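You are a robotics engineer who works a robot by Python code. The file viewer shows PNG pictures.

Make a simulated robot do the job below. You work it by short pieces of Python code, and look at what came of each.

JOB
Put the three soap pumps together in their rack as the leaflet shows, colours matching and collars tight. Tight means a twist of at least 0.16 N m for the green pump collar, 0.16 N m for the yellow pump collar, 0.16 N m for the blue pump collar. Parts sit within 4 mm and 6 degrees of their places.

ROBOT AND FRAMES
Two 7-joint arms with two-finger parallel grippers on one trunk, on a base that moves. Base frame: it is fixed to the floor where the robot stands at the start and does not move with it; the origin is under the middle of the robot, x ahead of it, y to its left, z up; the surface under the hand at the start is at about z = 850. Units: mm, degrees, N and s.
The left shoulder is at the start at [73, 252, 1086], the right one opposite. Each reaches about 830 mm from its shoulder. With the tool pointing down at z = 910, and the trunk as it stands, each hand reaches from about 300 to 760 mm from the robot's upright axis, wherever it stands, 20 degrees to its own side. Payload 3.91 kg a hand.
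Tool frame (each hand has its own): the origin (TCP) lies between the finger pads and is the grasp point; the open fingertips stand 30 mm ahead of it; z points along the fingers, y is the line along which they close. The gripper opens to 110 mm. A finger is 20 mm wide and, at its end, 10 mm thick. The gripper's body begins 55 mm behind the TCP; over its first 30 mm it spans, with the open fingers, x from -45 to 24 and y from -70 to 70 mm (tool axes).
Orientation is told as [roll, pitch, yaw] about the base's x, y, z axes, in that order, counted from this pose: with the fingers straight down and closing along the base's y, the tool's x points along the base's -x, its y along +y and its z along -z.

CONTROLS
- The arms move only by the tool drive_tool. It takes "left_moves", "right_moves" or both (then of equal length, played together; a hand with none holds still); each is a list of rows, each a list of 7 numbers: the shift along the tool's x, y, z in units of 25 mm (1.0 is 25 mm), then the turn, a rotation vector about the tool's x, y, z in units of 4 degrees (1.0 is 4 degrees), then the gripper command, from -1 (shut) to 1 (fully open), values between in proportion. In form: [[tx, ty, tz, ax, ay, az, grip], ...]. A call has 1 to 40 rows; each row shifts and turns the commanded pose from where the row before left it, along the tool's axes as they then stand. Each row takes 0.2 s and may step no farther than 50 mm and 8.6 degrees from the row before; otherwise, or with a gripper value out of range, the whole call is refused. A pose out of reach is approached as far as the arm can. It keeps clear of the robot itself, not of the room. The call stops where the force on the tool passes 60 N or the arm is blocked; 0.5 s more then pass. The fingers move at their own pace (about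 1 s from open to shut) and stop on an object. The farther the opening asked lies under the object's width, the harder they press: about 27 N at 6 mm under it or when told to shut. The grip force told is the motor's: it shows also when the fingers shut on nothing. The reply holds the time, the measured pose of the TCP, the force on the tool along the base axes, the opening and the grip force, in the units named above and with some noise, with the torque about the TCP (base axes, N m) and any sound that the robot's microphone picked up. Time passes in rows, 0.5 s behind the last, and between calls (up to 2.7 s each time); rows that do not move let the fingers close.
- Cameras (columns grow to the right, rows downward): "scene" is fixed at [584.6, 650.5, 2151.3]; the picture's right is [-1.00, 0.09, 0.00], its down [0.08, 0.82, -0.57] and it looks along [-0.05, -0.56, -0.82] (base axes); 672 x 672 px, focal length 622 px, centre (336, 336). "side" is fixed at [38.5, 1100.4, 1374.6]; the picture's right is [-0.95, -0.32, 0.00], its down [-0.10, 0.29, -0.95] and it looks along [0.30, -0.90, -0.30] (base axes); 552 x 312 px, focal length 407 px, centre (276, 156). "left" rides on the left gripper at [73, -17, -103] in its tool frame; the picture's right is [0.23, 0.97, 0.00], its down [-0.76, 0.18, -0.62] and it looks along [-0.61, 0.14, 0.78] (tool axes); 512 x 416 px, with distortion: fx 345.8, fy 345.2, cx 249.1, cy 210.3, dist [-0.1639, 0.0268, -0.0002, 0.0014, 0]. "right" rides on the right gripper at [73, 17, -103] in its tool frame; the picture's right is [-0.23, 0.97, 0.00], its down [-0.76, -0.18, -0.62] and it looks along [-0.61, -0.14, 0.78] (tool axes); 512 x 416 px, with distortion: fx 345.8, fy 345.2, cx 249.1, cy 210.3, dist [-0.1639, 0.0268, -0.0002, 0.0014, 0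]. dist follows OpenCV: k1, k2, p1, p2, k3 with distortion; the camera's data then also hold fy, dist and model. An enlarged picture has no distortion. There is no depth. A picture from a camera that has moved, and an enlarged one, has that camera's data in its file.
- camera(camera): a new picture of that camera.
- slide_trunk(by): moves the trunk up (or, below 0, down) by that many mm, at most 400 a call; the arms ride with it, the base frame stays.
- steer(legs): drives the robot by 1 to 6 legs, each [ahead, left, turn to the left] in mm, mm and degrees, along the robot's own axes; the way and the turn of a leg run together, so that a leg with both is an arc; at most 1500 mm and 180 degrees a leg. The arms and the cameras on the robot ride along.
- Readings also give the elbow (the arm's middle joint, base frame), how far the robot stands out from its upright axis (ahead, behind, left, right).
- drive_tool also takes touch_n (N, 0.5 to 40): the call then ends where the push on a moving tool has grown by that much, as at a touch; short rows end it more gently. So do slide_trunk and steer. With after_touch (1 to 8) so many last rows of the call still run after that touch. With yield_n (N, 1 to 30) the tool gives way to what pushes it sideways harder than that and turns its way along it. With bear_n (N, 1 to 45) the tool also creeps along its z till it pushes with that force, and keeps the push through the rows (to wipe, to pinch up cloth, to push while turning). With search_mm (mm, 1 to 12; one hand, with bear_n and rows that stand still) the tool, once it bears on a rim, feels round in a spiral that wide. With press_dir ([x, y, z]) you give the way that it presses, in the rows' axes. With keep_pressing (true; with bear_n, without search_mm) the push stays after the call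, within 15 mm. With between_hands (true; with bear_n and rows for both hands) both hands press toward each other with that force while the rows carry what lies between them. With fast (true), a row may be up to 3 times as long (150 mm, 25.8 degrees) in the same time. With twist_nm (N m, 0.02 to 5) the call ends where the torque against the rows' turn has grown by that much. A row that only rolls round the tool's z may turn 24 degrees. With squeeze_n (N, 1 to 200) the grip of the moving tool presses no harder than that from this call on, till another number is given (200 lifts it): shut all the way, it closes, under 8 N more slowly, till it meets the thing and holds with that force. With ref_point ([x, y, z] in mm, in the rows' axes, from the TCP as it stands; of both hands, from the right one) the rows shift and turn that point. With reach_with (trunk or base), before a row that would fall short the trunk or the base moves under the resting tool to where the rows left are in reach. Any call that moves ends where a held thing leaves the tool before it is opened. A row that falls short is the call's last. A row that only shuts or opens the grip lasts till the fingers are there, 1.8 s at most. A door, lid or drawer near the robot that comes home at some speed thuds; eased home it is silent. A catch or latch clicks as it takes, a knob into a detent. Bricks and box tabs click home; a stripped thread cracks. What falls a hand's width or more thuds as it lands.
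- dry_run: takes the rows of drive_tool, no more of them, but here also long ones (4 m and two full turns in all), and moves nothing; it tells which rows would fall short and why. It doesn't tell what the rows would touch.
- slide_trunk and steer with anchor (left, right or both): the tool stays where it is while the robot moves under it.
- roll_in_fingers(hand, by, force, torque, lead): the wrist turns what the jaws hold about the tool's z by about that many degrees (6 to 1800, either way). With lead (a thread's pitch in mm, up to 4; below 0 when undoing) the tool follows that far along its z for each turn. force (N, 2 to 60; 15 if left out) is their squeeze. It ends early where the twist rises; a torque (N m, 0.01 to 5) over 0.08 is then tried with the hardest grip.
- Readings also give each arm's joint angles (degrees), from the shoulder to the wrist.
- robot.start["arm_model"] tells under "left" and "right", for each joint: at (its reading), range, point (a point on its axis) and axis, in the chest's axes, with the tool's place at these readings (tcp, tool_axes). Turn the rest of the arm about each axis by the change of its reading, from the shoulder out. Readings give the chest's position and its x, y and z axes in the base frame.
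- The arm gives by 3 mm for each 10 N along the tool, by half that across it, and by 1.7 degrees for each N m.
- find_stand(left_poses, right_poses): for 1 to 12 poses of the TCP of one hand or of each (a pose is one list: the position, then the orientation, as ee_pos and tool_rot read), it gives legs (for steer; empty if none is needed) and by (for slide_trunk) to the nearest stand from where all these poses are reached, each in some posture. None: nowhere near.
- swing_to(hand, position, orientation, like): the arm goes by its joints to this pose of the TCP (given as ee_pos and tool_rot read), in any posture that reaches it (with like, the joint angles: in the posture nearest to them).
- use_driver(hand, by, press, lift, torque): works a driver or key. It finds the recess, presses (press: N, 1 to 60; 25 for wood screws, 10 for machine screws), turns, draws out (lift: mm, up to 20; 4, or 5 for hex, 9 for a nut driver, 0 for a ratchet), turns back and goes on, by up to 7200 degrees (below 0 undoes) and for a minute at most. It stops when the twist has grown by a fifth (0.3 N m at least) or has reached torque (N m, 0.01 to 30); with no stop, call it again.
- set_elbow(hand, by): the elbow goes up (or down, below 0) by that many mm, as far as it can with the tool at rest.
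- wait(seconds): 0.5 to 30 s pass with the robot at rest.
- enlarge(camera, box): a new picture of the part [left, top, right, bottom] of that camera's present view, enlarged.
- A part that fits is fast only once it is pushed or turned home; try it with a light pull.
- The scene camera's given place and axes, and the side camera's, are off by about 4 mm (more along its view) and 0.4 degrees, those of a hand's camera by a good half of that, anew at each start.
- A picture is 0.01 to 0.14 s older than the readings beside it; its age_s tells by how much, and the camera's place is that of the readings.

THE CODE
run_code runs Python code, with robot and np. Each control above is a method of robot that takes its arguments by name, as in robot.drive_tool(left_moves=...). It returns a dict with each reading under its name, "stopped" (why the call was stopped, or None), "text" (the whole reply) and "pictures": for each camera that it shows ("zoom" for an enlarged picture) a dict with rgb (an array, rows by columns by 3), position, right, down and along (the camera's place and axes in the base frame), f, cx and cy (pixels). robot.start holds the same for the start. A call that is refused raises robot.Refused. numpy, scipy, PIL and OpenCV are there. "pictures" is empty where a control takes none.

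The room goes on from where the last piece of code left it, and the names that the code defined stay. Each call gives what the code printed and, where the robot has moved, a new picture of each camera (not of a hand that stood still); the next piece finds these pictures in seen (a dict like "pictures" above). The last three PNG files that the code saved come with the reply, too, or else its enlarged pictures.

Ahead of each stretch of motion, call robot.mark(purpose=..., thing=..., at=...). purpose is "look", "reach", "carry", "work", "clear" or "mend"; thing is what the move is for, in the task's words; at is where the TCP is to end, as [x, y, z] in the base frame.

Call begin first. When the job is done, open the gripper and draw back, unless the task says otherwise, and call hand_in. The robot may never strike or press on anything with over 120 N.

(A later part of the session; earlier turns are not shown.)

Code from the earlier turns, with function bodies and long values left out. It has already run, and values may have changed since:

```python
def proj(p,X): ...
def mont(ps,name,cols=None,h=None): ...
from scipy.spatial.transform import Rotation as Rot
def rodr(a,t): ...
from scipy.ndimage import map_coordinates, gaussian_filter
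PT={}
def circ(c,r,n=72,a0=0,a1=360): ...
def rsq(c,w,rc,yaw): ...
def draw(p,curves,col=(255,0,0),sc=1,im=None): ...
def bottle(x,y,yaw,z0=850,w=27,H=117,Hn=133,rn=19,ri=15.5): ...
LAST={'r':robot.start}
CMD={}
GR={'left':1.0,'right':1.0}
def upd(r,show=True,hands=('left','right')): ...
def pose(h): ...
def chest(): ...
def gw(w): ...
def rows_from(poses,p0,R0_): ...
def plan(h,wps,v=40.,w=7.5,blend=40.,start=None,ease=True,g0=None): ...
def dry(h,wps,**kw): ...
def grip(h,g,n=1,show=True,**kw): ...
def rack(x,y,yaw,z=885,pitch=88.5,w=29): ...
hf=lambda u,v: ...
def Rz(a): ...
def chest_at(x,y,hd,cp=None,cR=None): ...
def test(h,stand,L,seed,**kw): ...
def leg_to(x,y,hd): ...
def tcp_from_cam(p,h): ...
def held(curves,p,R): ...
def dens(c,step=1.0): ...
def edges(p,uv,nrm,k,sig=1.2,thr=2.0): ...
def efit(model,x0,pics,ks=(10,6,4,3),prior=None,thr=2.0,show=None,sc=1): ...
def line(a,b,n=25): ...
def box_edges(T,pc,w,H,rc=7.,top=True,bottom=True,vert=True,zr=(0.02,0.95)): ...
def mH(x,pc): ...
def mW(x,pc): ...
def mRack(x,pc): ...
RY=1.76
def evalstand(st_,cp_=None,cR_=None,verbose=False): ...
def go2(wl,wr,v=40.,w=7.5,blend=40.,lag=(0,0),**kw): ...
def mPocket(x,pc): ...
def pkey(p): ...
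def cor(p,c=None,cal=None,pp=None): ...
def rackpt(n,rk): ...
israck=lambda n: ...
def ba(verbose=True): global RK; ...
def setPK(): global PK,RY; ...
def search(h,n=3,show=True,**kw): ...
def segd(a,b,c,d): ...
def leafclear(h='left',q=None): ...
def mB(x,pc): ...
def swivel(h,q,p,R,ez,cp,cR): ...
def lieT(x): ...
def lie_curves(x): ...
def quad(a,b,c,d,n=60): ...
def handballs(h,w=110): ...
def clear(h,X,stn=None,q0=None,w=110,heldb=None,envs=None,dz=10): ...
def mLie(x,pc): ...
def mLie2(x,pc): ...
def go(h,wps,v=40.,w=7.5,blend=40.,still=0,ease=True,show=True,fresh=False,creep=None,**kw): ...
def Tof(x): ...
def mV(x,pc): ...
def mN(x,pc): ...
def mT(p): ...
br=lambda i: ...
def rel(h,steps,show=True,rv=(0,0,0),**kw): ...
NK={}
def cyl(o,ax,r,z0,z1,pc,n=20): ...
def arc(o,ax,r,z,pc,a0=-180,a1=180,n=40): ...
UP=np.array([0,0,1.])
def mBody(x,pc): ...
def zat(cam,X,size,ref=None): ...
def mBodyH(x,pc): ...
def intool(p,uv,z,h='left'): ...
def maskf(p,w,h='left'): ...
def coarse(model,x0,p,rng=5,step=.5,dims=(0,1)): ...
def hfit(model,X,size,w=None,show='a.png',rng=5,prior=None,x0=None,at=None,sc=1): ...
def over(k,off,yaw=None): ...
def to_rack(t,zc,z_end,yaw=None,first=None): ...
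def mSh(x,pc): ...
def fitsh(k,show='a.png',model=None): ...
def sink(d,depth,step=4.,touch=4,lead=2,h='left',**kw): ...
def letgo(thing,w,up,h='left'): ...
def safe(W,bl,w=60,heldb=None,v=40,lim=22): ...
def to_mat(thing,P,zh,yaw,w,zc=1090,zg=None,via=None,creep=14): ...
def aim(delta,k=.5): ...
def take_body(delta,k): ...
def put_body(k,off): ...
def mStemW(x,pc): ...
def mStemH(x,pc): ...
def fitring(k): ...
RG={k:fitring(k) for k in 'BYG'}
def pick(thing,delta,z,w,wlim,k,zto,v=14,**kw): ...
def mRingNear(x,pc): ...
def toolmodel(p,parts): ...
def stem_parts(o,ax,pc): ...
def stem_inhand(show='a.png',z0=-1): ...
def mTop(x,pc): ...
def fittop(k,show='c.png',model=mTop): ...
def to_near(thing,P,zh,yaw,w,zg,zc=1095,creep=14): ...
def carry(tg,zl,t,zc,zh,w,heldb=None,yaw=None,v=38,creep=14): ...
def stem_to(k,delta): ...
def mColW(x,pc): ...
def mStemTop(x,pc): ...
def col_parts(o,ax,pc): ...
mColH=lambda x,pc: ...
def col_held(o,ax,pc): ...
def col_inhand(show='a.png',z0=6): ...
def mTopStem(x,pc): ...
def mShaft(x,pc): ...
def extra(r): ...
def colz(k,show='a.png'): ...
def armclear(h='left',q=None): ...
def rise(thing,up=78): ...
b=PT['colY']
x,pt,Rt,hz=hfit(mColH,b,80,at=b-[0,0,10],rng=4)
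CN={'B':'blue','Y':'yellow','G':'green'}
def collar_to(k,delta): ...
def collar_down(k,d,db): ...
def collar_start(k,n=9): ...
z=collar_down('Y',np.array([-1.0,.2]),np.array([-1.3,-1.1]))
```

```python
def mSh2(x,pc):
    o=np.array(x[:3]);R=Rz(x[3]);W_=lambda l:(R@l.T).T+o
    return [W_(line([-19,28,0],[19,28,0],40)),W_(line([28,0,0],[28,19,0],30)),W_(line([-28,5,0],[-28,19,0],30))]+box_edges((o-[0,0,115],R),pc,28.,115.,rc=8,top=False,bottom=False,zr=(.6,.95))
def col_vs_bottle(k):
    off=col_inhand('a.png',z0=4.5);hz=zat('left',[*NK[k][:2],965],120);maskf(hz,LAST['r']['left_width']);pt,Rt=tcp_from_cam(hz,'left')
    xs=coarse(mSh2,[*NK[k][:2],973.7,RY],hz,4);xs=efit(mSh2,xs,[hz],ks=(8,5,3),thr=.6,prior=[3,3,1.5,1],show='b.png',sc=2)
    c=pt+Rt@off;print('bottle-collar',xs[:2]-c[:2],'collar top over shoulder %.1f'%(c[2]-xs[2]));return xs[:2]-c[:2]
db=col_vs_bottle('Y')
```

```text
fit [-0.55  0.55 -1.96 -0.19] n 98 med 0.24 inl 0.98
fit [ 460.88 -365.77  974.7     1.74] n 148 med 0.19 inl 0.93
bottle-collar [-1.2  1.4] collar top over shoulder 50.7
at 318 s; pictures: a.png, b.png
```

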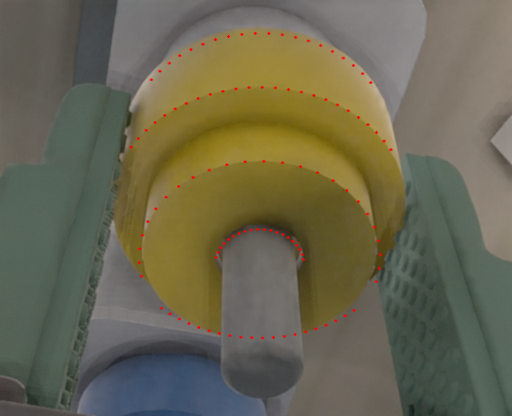

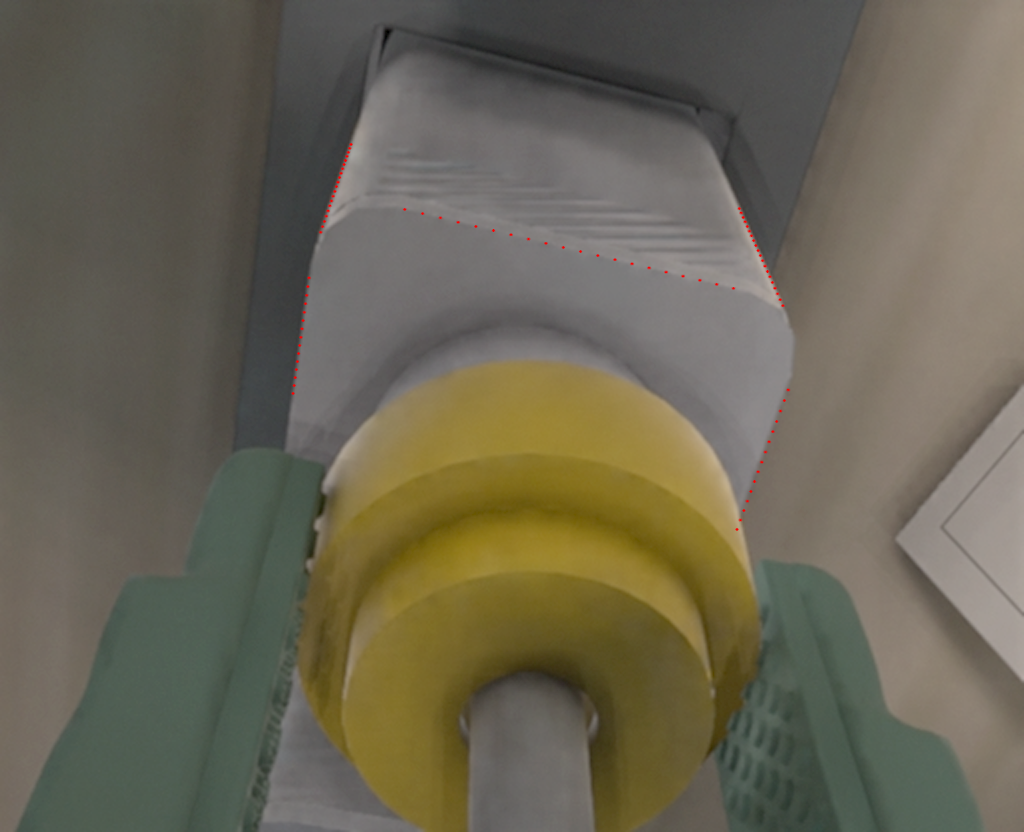

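```python
d=(-1.2,1.8)
r=rel('left',[(d[0]*.6,d[1]*.6,.6,0),(*d,.4,0)]+[(*d,-z,0) for z in (1,2.5,4,5.5,7,8.5)],touch_n=2.5);z=pose('left')[0][2]
ss=zat('side',[*NK['Y'][:2],1000],170);hz=zat('left',pose('left')[0]-[0,0,20],100);mont([br(ss['rgb']),br(hz['rgb'])],'a.png')
if 1019<z<1023.2: collar_start('Y')
```

```text
t 320.2 stopped stopped in row 7 (left hand): the force on the tool changed by as much as was asked; the commanded pose now lies on the row's line, as far along as the tool got
 left p[460.2, -364.7, 1022.9] rot[0.1, -0.1, -88.3] F[0.0, 0.2, 0.4] T[-0.04, 0.02, 0.0] w45.6 g23.8 q[99, 14, -90, 110, 86, -90, 39]
t 322.9 stopped None
 left p[461.5, -363.8, 1021.8] rot[-0.4, 0.1, 91.6] F[0.5, 0.8, 0.2] T[0.01, -0.03, 0.04] w45.7 g23.5 q[100, 14, -91, 111, 86, -89, -141]
   ["left joints allow a turn about the tool's z of: [30.0, -310.0]"]
elbow [ 623. -103. 1219.] fore-leaflet 126 upper-leaflet 140 lowest 1147
at 323 s; pictures: scene, left, side, a.png, b.png
```

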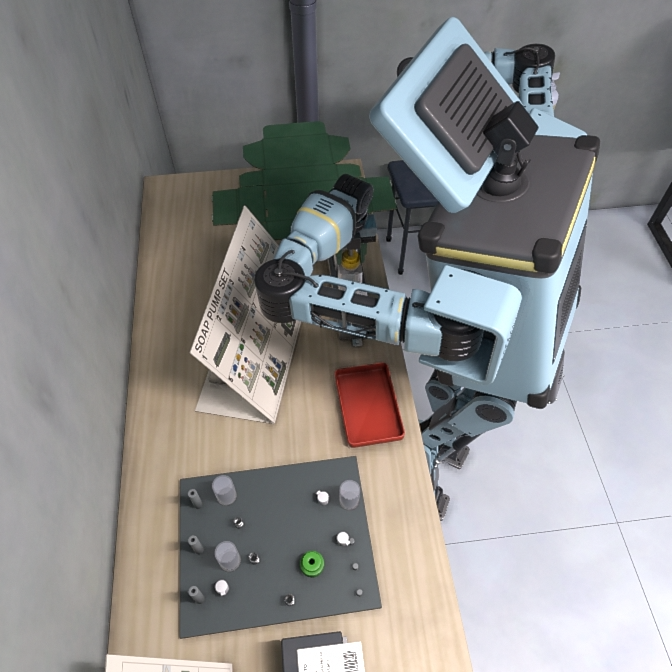

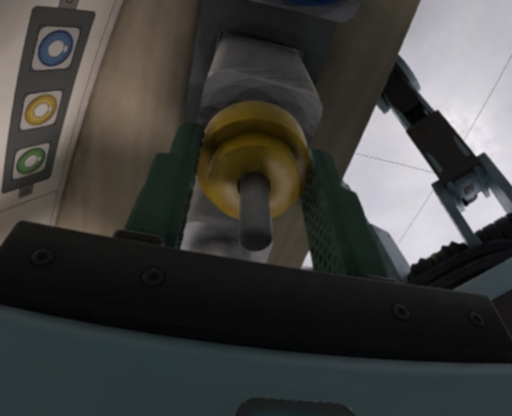

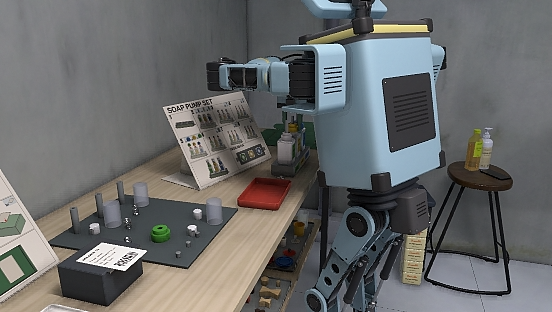

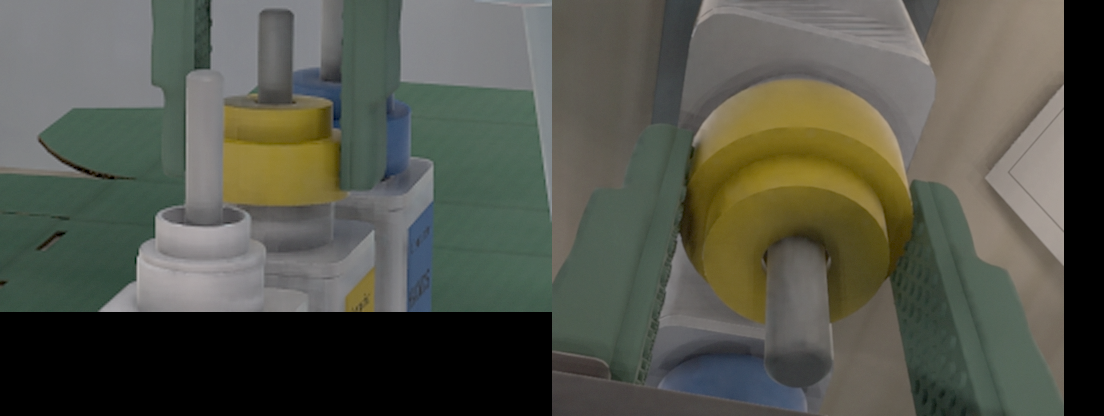

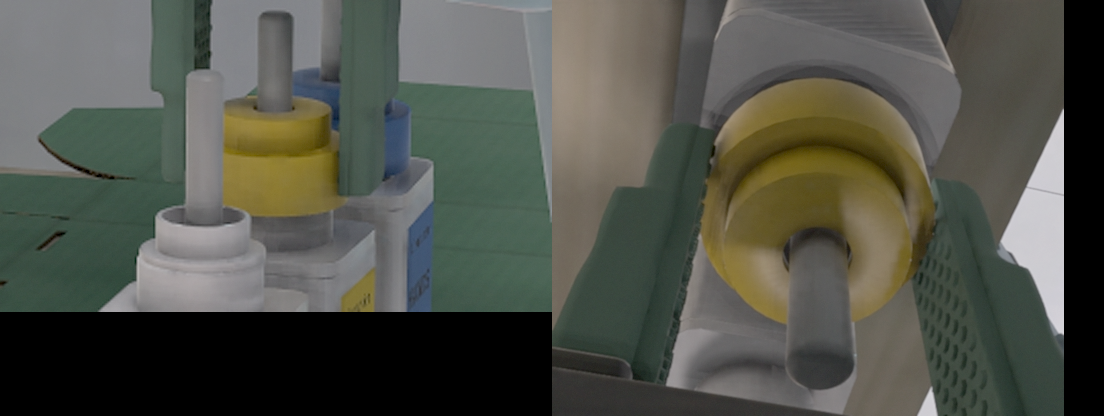

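```python
ss=zat('side',[*NK['Y'][:2],995],120);sq=zat('scene',[*NK['Y'][:2],1000],110)
def axof(a,b): return Rot.from_rotvec(np.radians([a,b,0])).apply(UP)
def mColT(x,pc):
    o=np.array(x[:3]);ax=axof(x[3],x[4])
    if pc['cam']=='side': return [arc(o,ax,17.86,0,pc,-50,80),arc(o,ax,17.86,0,pc,110,160,15),arc(o,ax,23.67,-10.16,pc,-40,40),arc(o,ax,23.67,-28.75,pc,-40,40),arc(o,ax,17.86,-10.16,pc,-40,60)]
    return col_held(o,ax,pc)[1:]
hz=zat('left',pose('left')[0]-[0,0,15],80);maskf(hz,LAST['r']['left_width'])
x0=[460.8,-365,1015,-2,0]
xa=efit(mColT,x0,[hz],ks=(14,8,5,3),thr=.6,prior=[3,3,3,4,.5],show='a.png',sc=2)
xb_=efit(mColT,xa,[ss],ks=(8,5,3),thr=.6,prior=[1,.5,3,4,2],show='b.png',sc=2)
mont([br(sq['rgb'])],'c.png')
```

```text
fit [ 460.22 -366.39 1015.37    0.93   -0.35] n 61 med 0.40 inl 0.85
fit [ 460.28 -366.37 1013.77    2.45    1.37] n 41 med 0.38 inl 0.93
at 323 s; pictures: a.png, b.png, c.png
```

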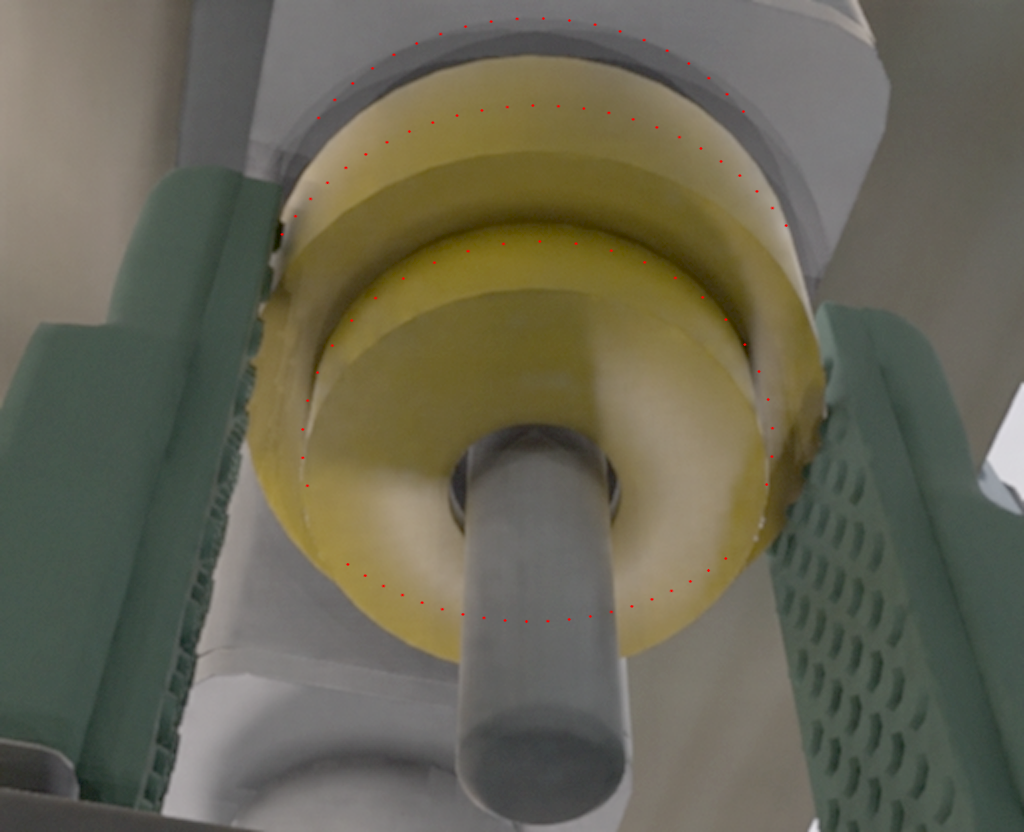

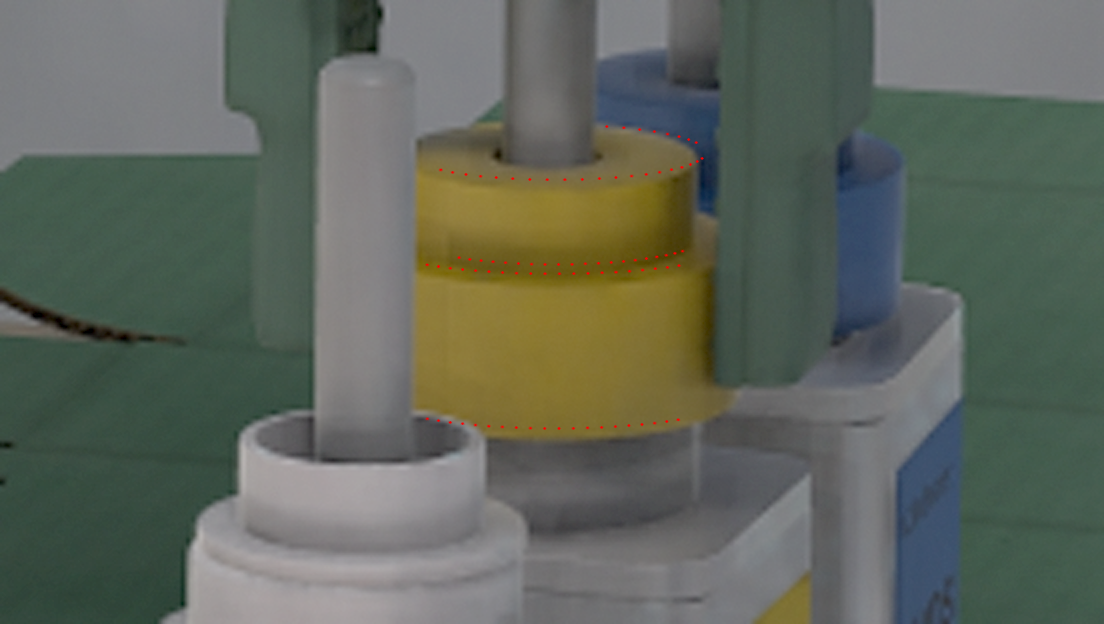

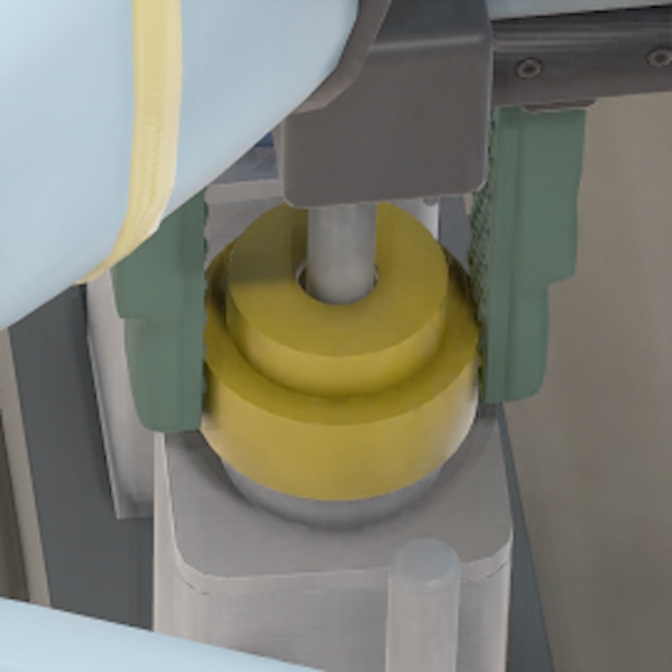

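```python
def scorer(p,sig=1.4):
    g=[gaussian_filter(p['rgb'][...,c].astype(float),sig) for c in range(3)];GX=np.stack([np.gradient(a,axis=1) for a in g],-1);GY=np.stack([np.gradient(a,axis=0) for a in g],-1);pc=cor(p);H,W=g[0].shape
    def sc(curves):
        L=[proj(pc,c) for c in curves];uv=np.vstack(L);tg=np.vstack([np.gradient(l,axis=0) for l in L]);n=np.c_[-tg[:,1],tg[:,0]]/(np.linalg.norm(tg,axis=1,keepdims=True)+1e-9)
        i=np.clip(uv[:,1].astype(int),0,H-1);j=np.clip(uv[:,0].astype(int),0,W-1);s=np.linalg.norm(GX[i,j]*n[:,:1]+GY[i,j]*n[:,1:],axis=1)
        if p.get('mask') is not None:s=s*p['mask'][i,j]
        return np.minimum(s,3).sum()
    return sc,pc
def mColT(x,pc):
    o=np.array(x[:3]);ax=axof(x[3],x[4])
    if pc['cam']=='side': return [arc(o,ax,17.86,0,pc,-40,80),arc(o,ax,17.86,0,pc,110,155,20),arc(o,ax,17.86,0,pc,-155,-130,10),arc(o,ax,23.67,-10.16,pc,-30,40),arc(o,ax,23.67,-28.75,pc,-20,40)]
    if pc['cam']=='scene': return [arc(o,ax,17.86,0,pc,-130,130,60),arc(o,ax,23.67,-10.16,pc,-70,70),arc(o,ax,23.67,-28.75,pc,-60,60),arc(o,ax,6.6,0,pc,-90,90,20)]
    return col_held(o,ax,pc)+[arc(o,ax,17.86,-10.16,pc,-60,60)]
for p,nm in ((hz,'a'),(ss,'b'),(sq,'c')):
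    sc_,pc=scorer(p);best=max(((sc_(mColT([xx,y,z,a,0],pc)),(xx,y,z,a,0)) for xx in(460,460.7,461.4) for y in (np.arange(-368,-360,.5) if p['cam']!='side' else [-364.]) for z in ([1015.5,1017] if p['cam']!='side' else np.arange(1012,1019,.25)) for a in(-4,-2,0,2,4)),key=lambda t:t[0])
    print(p['cam'],best);efit(mColT,best[1],[p],ks=(4,3),thr=.5,prior=[2,2 if p['cam']!='side' else .05,2,4,4],show=nm+'.png',sc=2 if p['cam']!='scene' else 1)
```

```text
left (np.float64(627.3791782507618), (460, np.float64(-363.5), 1017, 0, 0))
fit [ 459.6  -363.28 1016.09   -0.07   -0.14] n 152 med 0.24 inl 0.99
side (np.float64(450.0), (460, -364.0, np.float64(1014.0), 0, 0))
fit [ 460.7  -364.   1013.77    0.19    0.03] n 112 med 0.19 inl 1.00
scene (np.float64(473.1101030903262), (460, np.float64(-363.5), 1015.5, 0, 0))
fit [ 460.02 -363.65 1015.06    0.07   -0.12] n 114 med 0.13 inl 0.99
at 323 s; pictures: a.png, b.png, c.png
```

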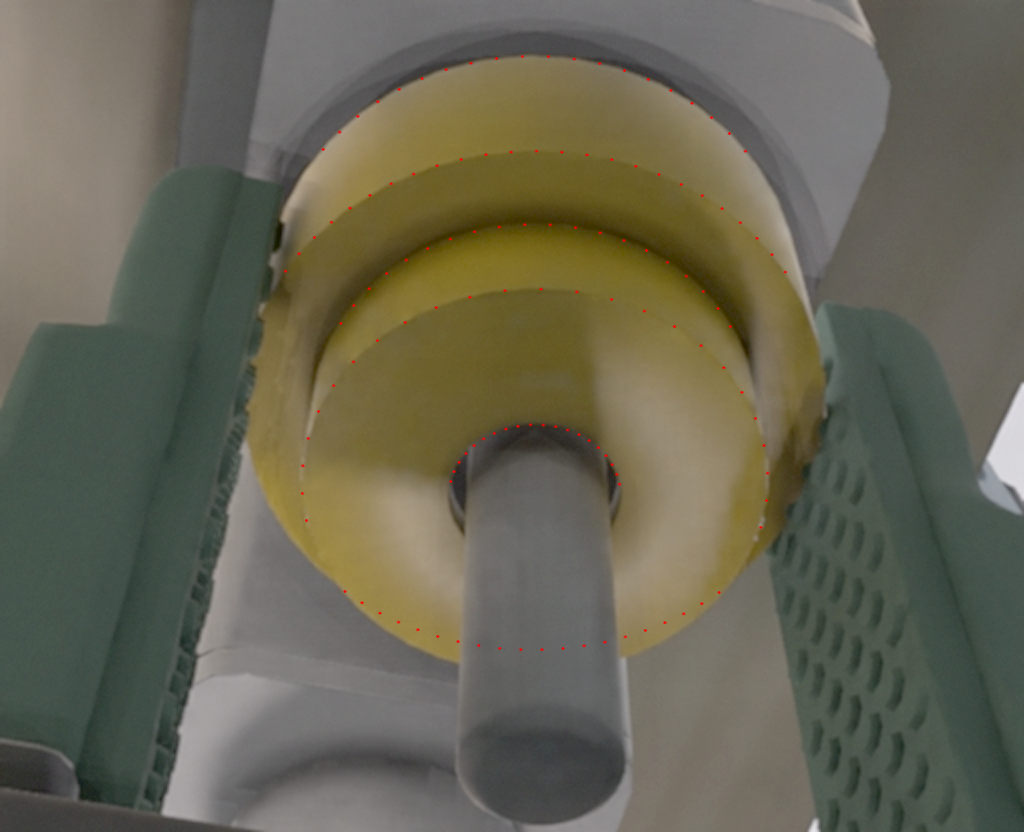

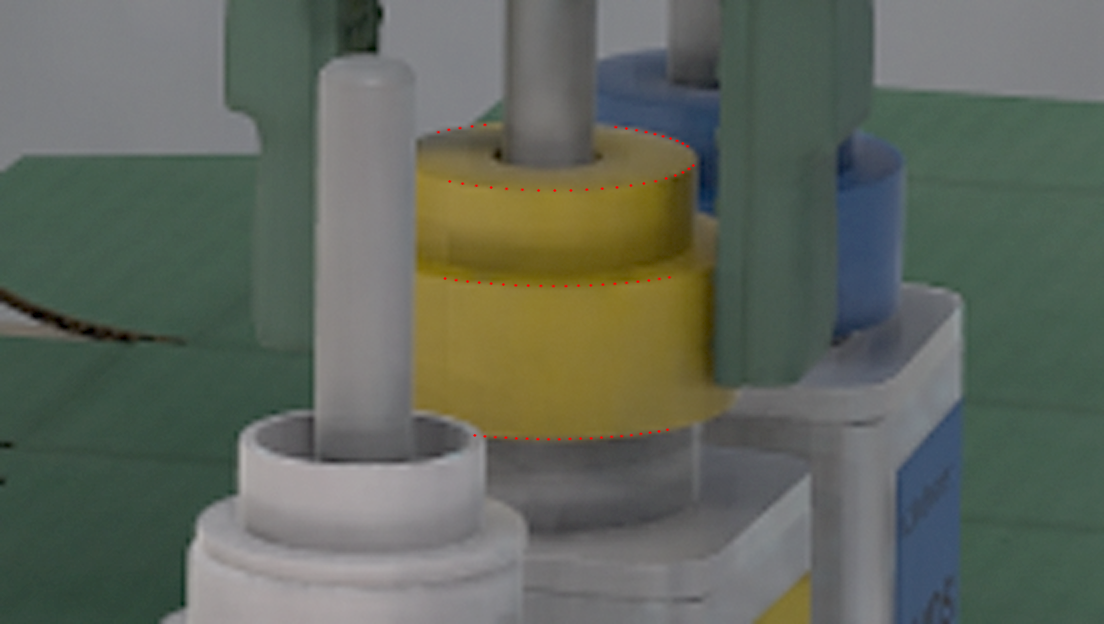

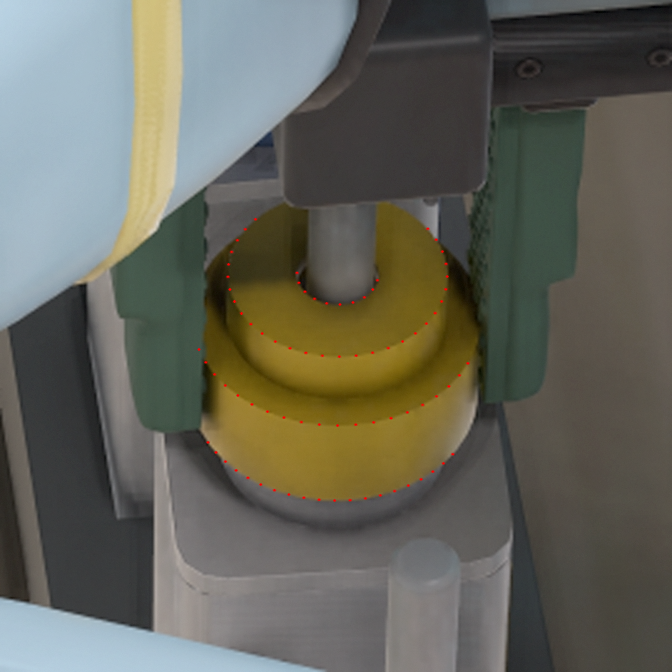

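```python
robot.mark(purpose='work',thing='yellow pump collar',at=[461.5,-363.8,1013])
r=robot.roll_in_fingers(hand='left',by=900,force=15,torque=.24,lead=4);upd(r,hands=('left',));extra(r);armclear()
print(r['text'])
import inspect
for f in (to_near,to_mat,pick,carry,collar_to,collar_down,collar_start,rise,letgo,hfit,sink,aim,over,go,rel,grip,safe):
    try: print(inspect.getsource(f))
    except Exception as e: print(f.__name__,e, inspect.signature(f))
```

```text
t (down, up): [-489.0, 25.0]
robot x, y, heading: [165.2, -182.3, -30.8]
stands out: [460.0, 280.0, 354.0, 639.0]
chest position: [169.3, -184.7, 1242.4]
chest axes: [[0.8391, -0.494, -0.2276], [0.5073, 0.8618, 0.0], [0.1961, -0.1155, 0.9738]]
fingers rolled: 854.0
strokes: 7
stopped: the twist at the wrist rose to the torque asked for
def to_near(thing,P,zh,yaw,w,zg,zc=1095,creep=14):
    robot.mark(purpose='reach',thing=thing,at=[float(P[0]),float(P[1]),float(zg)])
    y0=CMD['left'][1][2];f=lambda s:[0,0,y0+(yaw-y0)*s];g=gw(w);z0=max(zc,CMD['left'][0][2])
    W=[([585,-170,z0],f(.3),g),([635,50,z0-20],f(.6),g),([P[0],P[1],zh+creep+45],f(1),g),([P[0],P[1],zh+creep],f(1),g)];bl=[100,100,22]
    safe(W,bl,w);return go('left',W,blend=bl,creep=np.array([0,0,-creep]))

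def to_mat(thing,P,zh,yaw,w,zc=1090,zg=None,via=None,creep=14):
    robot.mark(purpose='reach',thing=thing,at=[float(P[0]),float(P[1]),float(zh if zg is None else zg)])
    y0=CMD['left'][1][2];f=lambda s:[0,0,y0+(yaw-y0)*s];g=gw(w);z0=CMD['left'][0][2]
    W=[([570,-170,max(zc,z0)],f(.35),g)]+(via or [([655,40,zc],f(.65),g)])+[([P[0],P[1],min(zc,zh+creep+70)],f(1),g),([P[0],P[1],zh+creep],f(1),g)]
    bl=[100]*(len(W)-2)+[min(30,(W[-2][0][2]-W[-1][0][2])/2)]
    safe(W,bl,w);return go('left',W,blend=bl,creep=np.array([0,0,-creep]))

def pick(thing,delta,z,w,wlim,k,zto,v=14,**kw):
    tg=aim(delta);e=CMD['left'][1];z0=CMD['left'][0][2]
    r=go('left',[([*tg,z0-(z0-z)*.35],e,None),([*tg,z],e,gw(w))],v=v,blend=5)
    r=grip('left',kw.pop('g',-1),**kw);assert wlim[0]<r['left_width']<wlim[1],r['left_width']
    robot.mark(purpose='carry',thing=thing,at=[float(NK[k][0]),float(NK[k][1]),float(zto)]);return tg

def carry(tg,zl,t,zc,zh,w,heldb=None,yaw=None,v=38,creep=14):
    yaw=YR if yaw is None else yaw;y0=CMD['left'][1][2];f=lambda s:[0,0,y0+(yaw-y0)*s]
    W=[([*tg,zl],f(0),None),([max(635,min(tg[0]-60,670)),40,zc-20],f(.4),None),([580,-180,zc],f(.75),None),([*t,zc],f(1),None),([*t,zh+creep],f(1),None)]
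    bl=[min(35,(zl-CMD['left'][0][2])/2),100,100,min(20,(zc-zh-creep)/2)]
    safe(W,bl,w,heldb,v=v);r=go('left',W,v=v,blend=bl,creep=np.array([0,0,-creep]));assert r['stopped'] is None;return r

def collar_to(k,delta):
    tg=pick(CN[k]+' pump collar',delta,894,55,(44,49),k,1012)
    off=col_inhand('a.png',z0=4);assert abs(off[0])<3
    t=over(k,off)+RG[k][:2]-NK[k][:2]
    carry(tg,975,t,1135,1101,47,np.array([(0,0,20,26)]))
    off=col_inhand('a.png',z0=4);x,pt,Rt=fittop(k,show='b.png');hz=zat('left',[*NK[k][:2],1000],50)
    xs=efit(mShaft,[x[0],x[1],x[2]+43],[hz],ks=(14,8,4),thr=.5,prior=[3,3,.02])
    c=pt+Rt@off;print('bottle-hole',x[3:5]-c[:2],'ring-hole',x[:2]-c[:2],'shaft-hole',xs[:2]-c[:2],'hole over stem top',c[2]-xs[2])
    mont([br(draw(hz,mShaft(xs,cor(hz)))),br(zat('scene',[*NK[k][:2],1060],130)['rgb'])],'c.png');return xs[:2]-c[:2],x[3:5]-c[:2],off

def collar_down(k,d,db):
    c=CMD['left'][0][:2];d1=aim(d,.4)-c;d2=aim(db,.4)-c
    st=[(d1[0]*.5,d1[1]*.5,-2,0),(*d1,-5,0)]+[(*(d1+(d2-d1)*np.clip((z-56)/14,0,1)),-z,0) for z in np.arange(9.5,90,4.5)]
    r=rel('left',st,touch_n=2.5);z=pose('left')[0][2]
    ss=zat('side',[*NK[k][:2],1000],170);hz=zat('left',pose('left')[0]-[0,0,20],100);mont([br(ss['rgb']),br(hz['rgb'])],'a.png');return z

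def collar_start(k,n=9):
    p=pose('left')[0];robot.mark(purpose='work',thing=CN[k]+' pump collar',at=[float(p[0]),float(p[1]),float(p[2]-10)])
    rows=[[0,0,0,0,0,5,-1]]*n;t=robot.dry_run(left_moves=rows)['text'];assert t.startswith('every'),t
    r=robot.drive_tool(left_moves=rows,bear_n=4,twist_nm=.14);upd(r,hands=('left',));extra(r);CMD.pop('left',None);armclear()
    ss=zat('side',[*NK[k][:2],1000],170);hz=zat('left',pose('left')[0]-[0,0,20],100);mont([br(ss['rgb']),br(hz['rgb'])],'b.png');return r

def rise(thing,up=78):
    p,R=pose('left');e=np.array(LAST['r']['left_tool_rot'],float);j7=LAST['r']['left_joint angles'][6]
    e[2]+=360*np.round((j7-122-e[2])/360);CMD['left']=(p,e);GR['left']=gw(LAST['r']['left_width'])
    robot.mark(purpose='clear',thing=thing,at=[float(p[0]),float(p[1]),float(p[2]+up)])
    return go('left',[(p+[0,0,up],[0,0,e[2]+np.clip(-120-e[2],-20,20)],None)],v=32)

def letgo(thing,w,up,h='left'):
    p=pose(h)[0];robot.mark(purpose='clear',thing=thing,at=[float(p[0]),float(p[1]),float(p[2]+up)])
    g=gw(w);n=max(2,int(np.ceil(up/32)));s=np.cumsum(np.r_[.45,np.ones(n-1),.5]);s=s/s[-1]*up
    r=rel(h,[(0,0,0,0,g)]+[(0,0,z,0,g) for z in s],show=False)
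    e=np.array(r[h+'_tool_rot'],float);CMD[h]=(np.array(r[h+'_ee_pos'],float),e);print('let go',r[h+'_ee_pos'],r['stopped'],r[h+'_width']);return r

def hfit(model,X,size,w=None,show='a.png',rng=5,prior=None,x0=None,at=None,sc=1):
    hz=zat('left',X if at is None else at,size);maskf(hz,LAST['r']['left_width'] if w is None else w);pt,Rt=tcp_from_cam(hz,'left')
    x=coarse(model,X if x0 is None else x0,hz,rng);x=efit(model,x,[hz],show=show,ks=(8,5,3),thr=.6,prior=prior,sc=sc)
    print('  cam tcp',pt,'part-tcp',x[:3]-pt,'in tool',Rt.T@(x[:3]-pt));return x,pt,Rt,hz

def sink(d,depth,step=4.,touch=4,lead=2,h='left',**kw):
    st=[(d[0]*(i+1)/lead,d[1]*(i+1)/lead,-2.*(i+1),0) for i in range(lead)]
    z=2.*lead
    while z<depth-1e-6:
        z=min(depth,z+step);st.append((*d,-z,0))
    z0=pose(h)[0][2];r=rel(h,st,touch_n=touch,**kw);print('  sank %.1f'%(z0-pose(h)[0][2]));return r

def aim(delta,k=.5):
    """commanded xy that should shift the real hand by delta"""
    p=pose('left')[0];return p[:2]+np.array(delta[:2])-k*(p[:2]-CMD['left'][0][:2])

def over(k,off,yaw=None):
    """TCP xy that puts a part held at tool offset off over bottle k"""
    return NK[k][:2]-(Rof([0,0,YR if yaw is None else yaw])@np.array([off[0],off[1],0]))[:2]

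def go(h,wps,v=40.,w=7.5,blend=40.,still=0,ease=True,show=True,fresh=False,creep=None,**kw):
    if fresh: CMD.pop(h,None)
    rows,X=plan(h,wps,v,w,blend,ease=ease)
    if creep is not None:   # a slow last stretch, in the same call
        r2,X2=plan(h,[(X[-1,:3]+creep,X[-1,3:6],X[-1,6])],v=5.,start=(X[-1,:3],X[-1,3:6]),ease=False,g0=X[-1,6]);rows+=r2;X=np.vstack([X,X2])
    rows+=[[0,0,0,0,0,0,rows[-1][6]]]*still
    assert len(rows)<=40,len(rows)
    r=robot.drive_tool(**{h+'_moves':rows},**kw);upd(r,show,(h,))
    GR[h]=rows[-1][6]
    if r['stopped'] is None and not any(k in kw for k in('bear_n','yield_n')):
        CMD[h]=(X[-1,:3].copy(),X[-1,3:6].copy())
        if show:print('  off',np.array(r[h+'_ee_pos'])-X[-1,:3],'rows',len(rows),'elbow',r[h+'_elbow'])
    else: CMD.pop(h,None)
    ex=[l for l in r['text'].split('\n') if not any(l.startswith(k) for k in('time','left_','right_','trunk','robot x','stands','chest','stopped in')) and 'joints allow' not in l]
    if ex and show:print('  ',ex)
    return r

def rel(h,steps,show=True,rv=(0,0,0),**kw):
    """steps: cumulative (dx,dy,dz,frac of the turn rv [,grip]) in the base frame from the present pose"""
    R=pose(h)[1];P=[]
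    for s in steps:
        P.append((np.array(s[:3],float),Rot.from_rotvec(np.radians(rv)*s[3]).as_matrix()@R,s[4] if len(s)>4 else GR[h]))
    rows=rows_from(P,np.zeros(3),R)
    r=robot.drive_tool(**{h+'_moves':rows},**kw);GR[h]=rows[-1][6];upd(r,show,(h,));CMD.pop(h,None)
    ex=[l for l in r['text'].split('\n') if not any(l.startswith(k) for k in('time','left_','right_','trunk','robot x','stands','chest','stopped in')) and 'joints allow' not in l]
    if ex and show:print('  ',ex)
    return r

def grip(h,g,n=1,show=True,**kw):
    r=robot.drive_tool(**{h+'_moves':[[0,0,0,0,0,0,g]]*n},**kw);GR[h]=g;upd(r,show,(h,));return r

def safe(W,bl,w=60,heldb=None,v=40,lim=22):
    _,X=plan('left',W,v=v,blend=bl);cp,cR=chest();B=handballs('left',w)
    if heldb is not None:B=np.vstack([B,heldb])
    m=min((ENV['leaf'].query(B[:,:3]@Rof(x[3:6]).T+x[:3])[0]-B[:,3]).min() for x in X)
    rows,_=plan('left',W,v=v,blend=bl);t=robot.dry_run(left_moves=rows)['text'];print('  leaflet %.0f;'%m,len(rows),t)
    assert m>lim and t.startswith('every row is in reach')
at 388 s; pictures: scene, left, side
```

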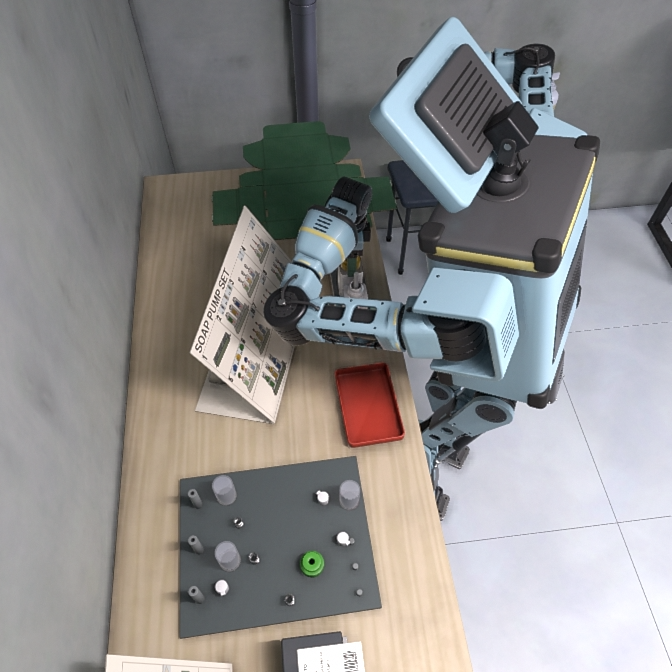

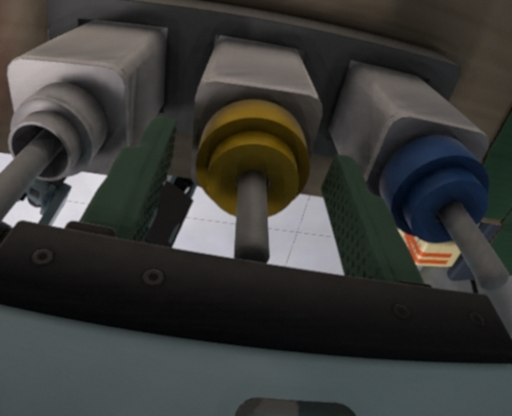

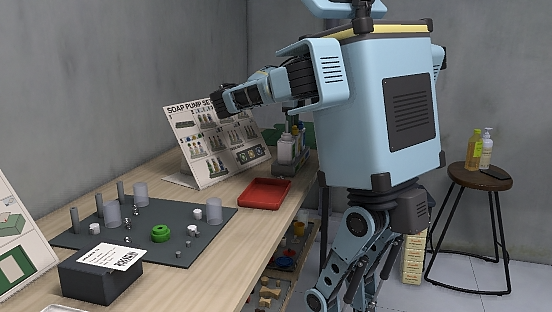

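```python
print(LAST['r']['text'])
ss=zat('side',[460,-365,1000],200);hz=zat('left',[*NK['Y'][:2],995],110);mont([br(ss['rgb']),br(hz['rgb'])],'a.png')
```

```text
time: 388.1
left_ee_pos: [459.7, -363.9, 1013.6]
left_tool_rot: [-0.4, -0.3, 178.4]
left_contact_force: [-0.6, 0.0, 0.7]
left_mean force: [-0.01, -0.03, 0.23]
left_torque: [0.03, -0.01, 0.01]
left_width: 69.2
left_grasp_force: 0.1
left_joint angles: [84.2, 11.9, -77.2, 109.9, 75.5, -104.4, -57.0]
left_elbow: [609.6, -104.4, 1134.5]
right_ee_pos: [231.4, -718.5, 1043.4]
right_tool_rot: [-0.2, 34.3, -75.1]
right_contact_force: [-0.5, 0.0, -0.1]
right_mean force: [0.22, 0.03, 0.18]
right_torque: [0.01, 0.01, 0.05]
right_width: 82.7
right_grasp_force: 0.1
right_joint angles: [114.7, 80.5, -109.4, 100.1, -59.0, 97.6, -116.4]
right_elbow: [-34.0, -731.1, 1245.3]
trunk travel left (down, up): [-489.0, 25.0]
robot x, y, heading: [165.2, -182.3, -30.8]
stands out: [460.0, 280.0, 354.0, 639.0]
chest position: [169.3, -184.7, 1242.4]
chest axes: [[0.8391, -0.494, -0.2276], [0.5073, 0.8618, 0.0], [0.1961, -0.1155, 0.9738]]
fingers rolled: 854.0
strokes: 7
stopped: the twist at the wrist rose to the torque asked for
at 388 s; pictures: a.png
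```

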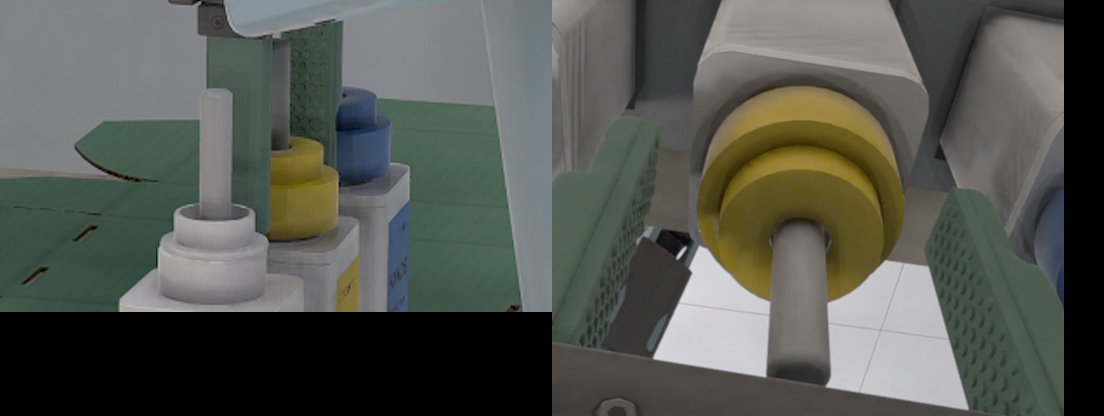

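```python
r=rise('yellow pump collar',80)
b=PT['colG'];print(b,CMD['left'])
r=to_near('green pump collar',b,937,-40,64,894)
x,pt,Rt,hz=hfit(mColH,b,80,at=b-[0,0,10],rng=4)
print(LAST['r']['left_joint angles'])
mont([br(zat('side',[460,-365,1000],170)['rgb']),br(zat('scene',[460,-365,1000],260)['rgb'])],'b.png')
```

```text
t 389.6 stopped None
 left p[459.1, -364.0, 1092.0] rot[-0.3, -0.1, -161.9] F[-0.4, -0.4, 0.2] T[0.02, 0.0, -0.06] w69.2 g0.1 q[103, 13, -81, 110, 93, -98, -34]
  off [-0.6 -0.1 -1.6] rows 5 elbow [624.9, -108.7, 1234.7]
[605.5 318.1 887.1] (array([ 459.7, -363.9, 1093.6]), array([   0. ,    0. , -161.6]))
  leaflet 95; 21 every row is in reach
t 394.6 stopped None
 left p[604.9, 317.1, 935.6] rot[0.1, 0.1, -40.2] F[0.5, -0.9, -0.8] T[-0.03, 0.01, -0.01] w64.2 g0.1 q[94, 123, -106, 107, 88, -66, -26]
  off [-0.6 -1.  -1.4] rows 24 elbow [328.8, 356.0, 1253.3]
fit [606.66 319.01 888.03] n 168 med 0.27 inl 0.96
  cam tcp [605.6 318.8 936.1] part-tcp [  1.1   0.2 -48.1] in tool [-0.9  0.7 48.1]
[93.7, 123.2, -106.3, 107.2, 87.6, -65.7, -26.0]
at 395 s; pictures: scene, left, side, a.png, b.png
```

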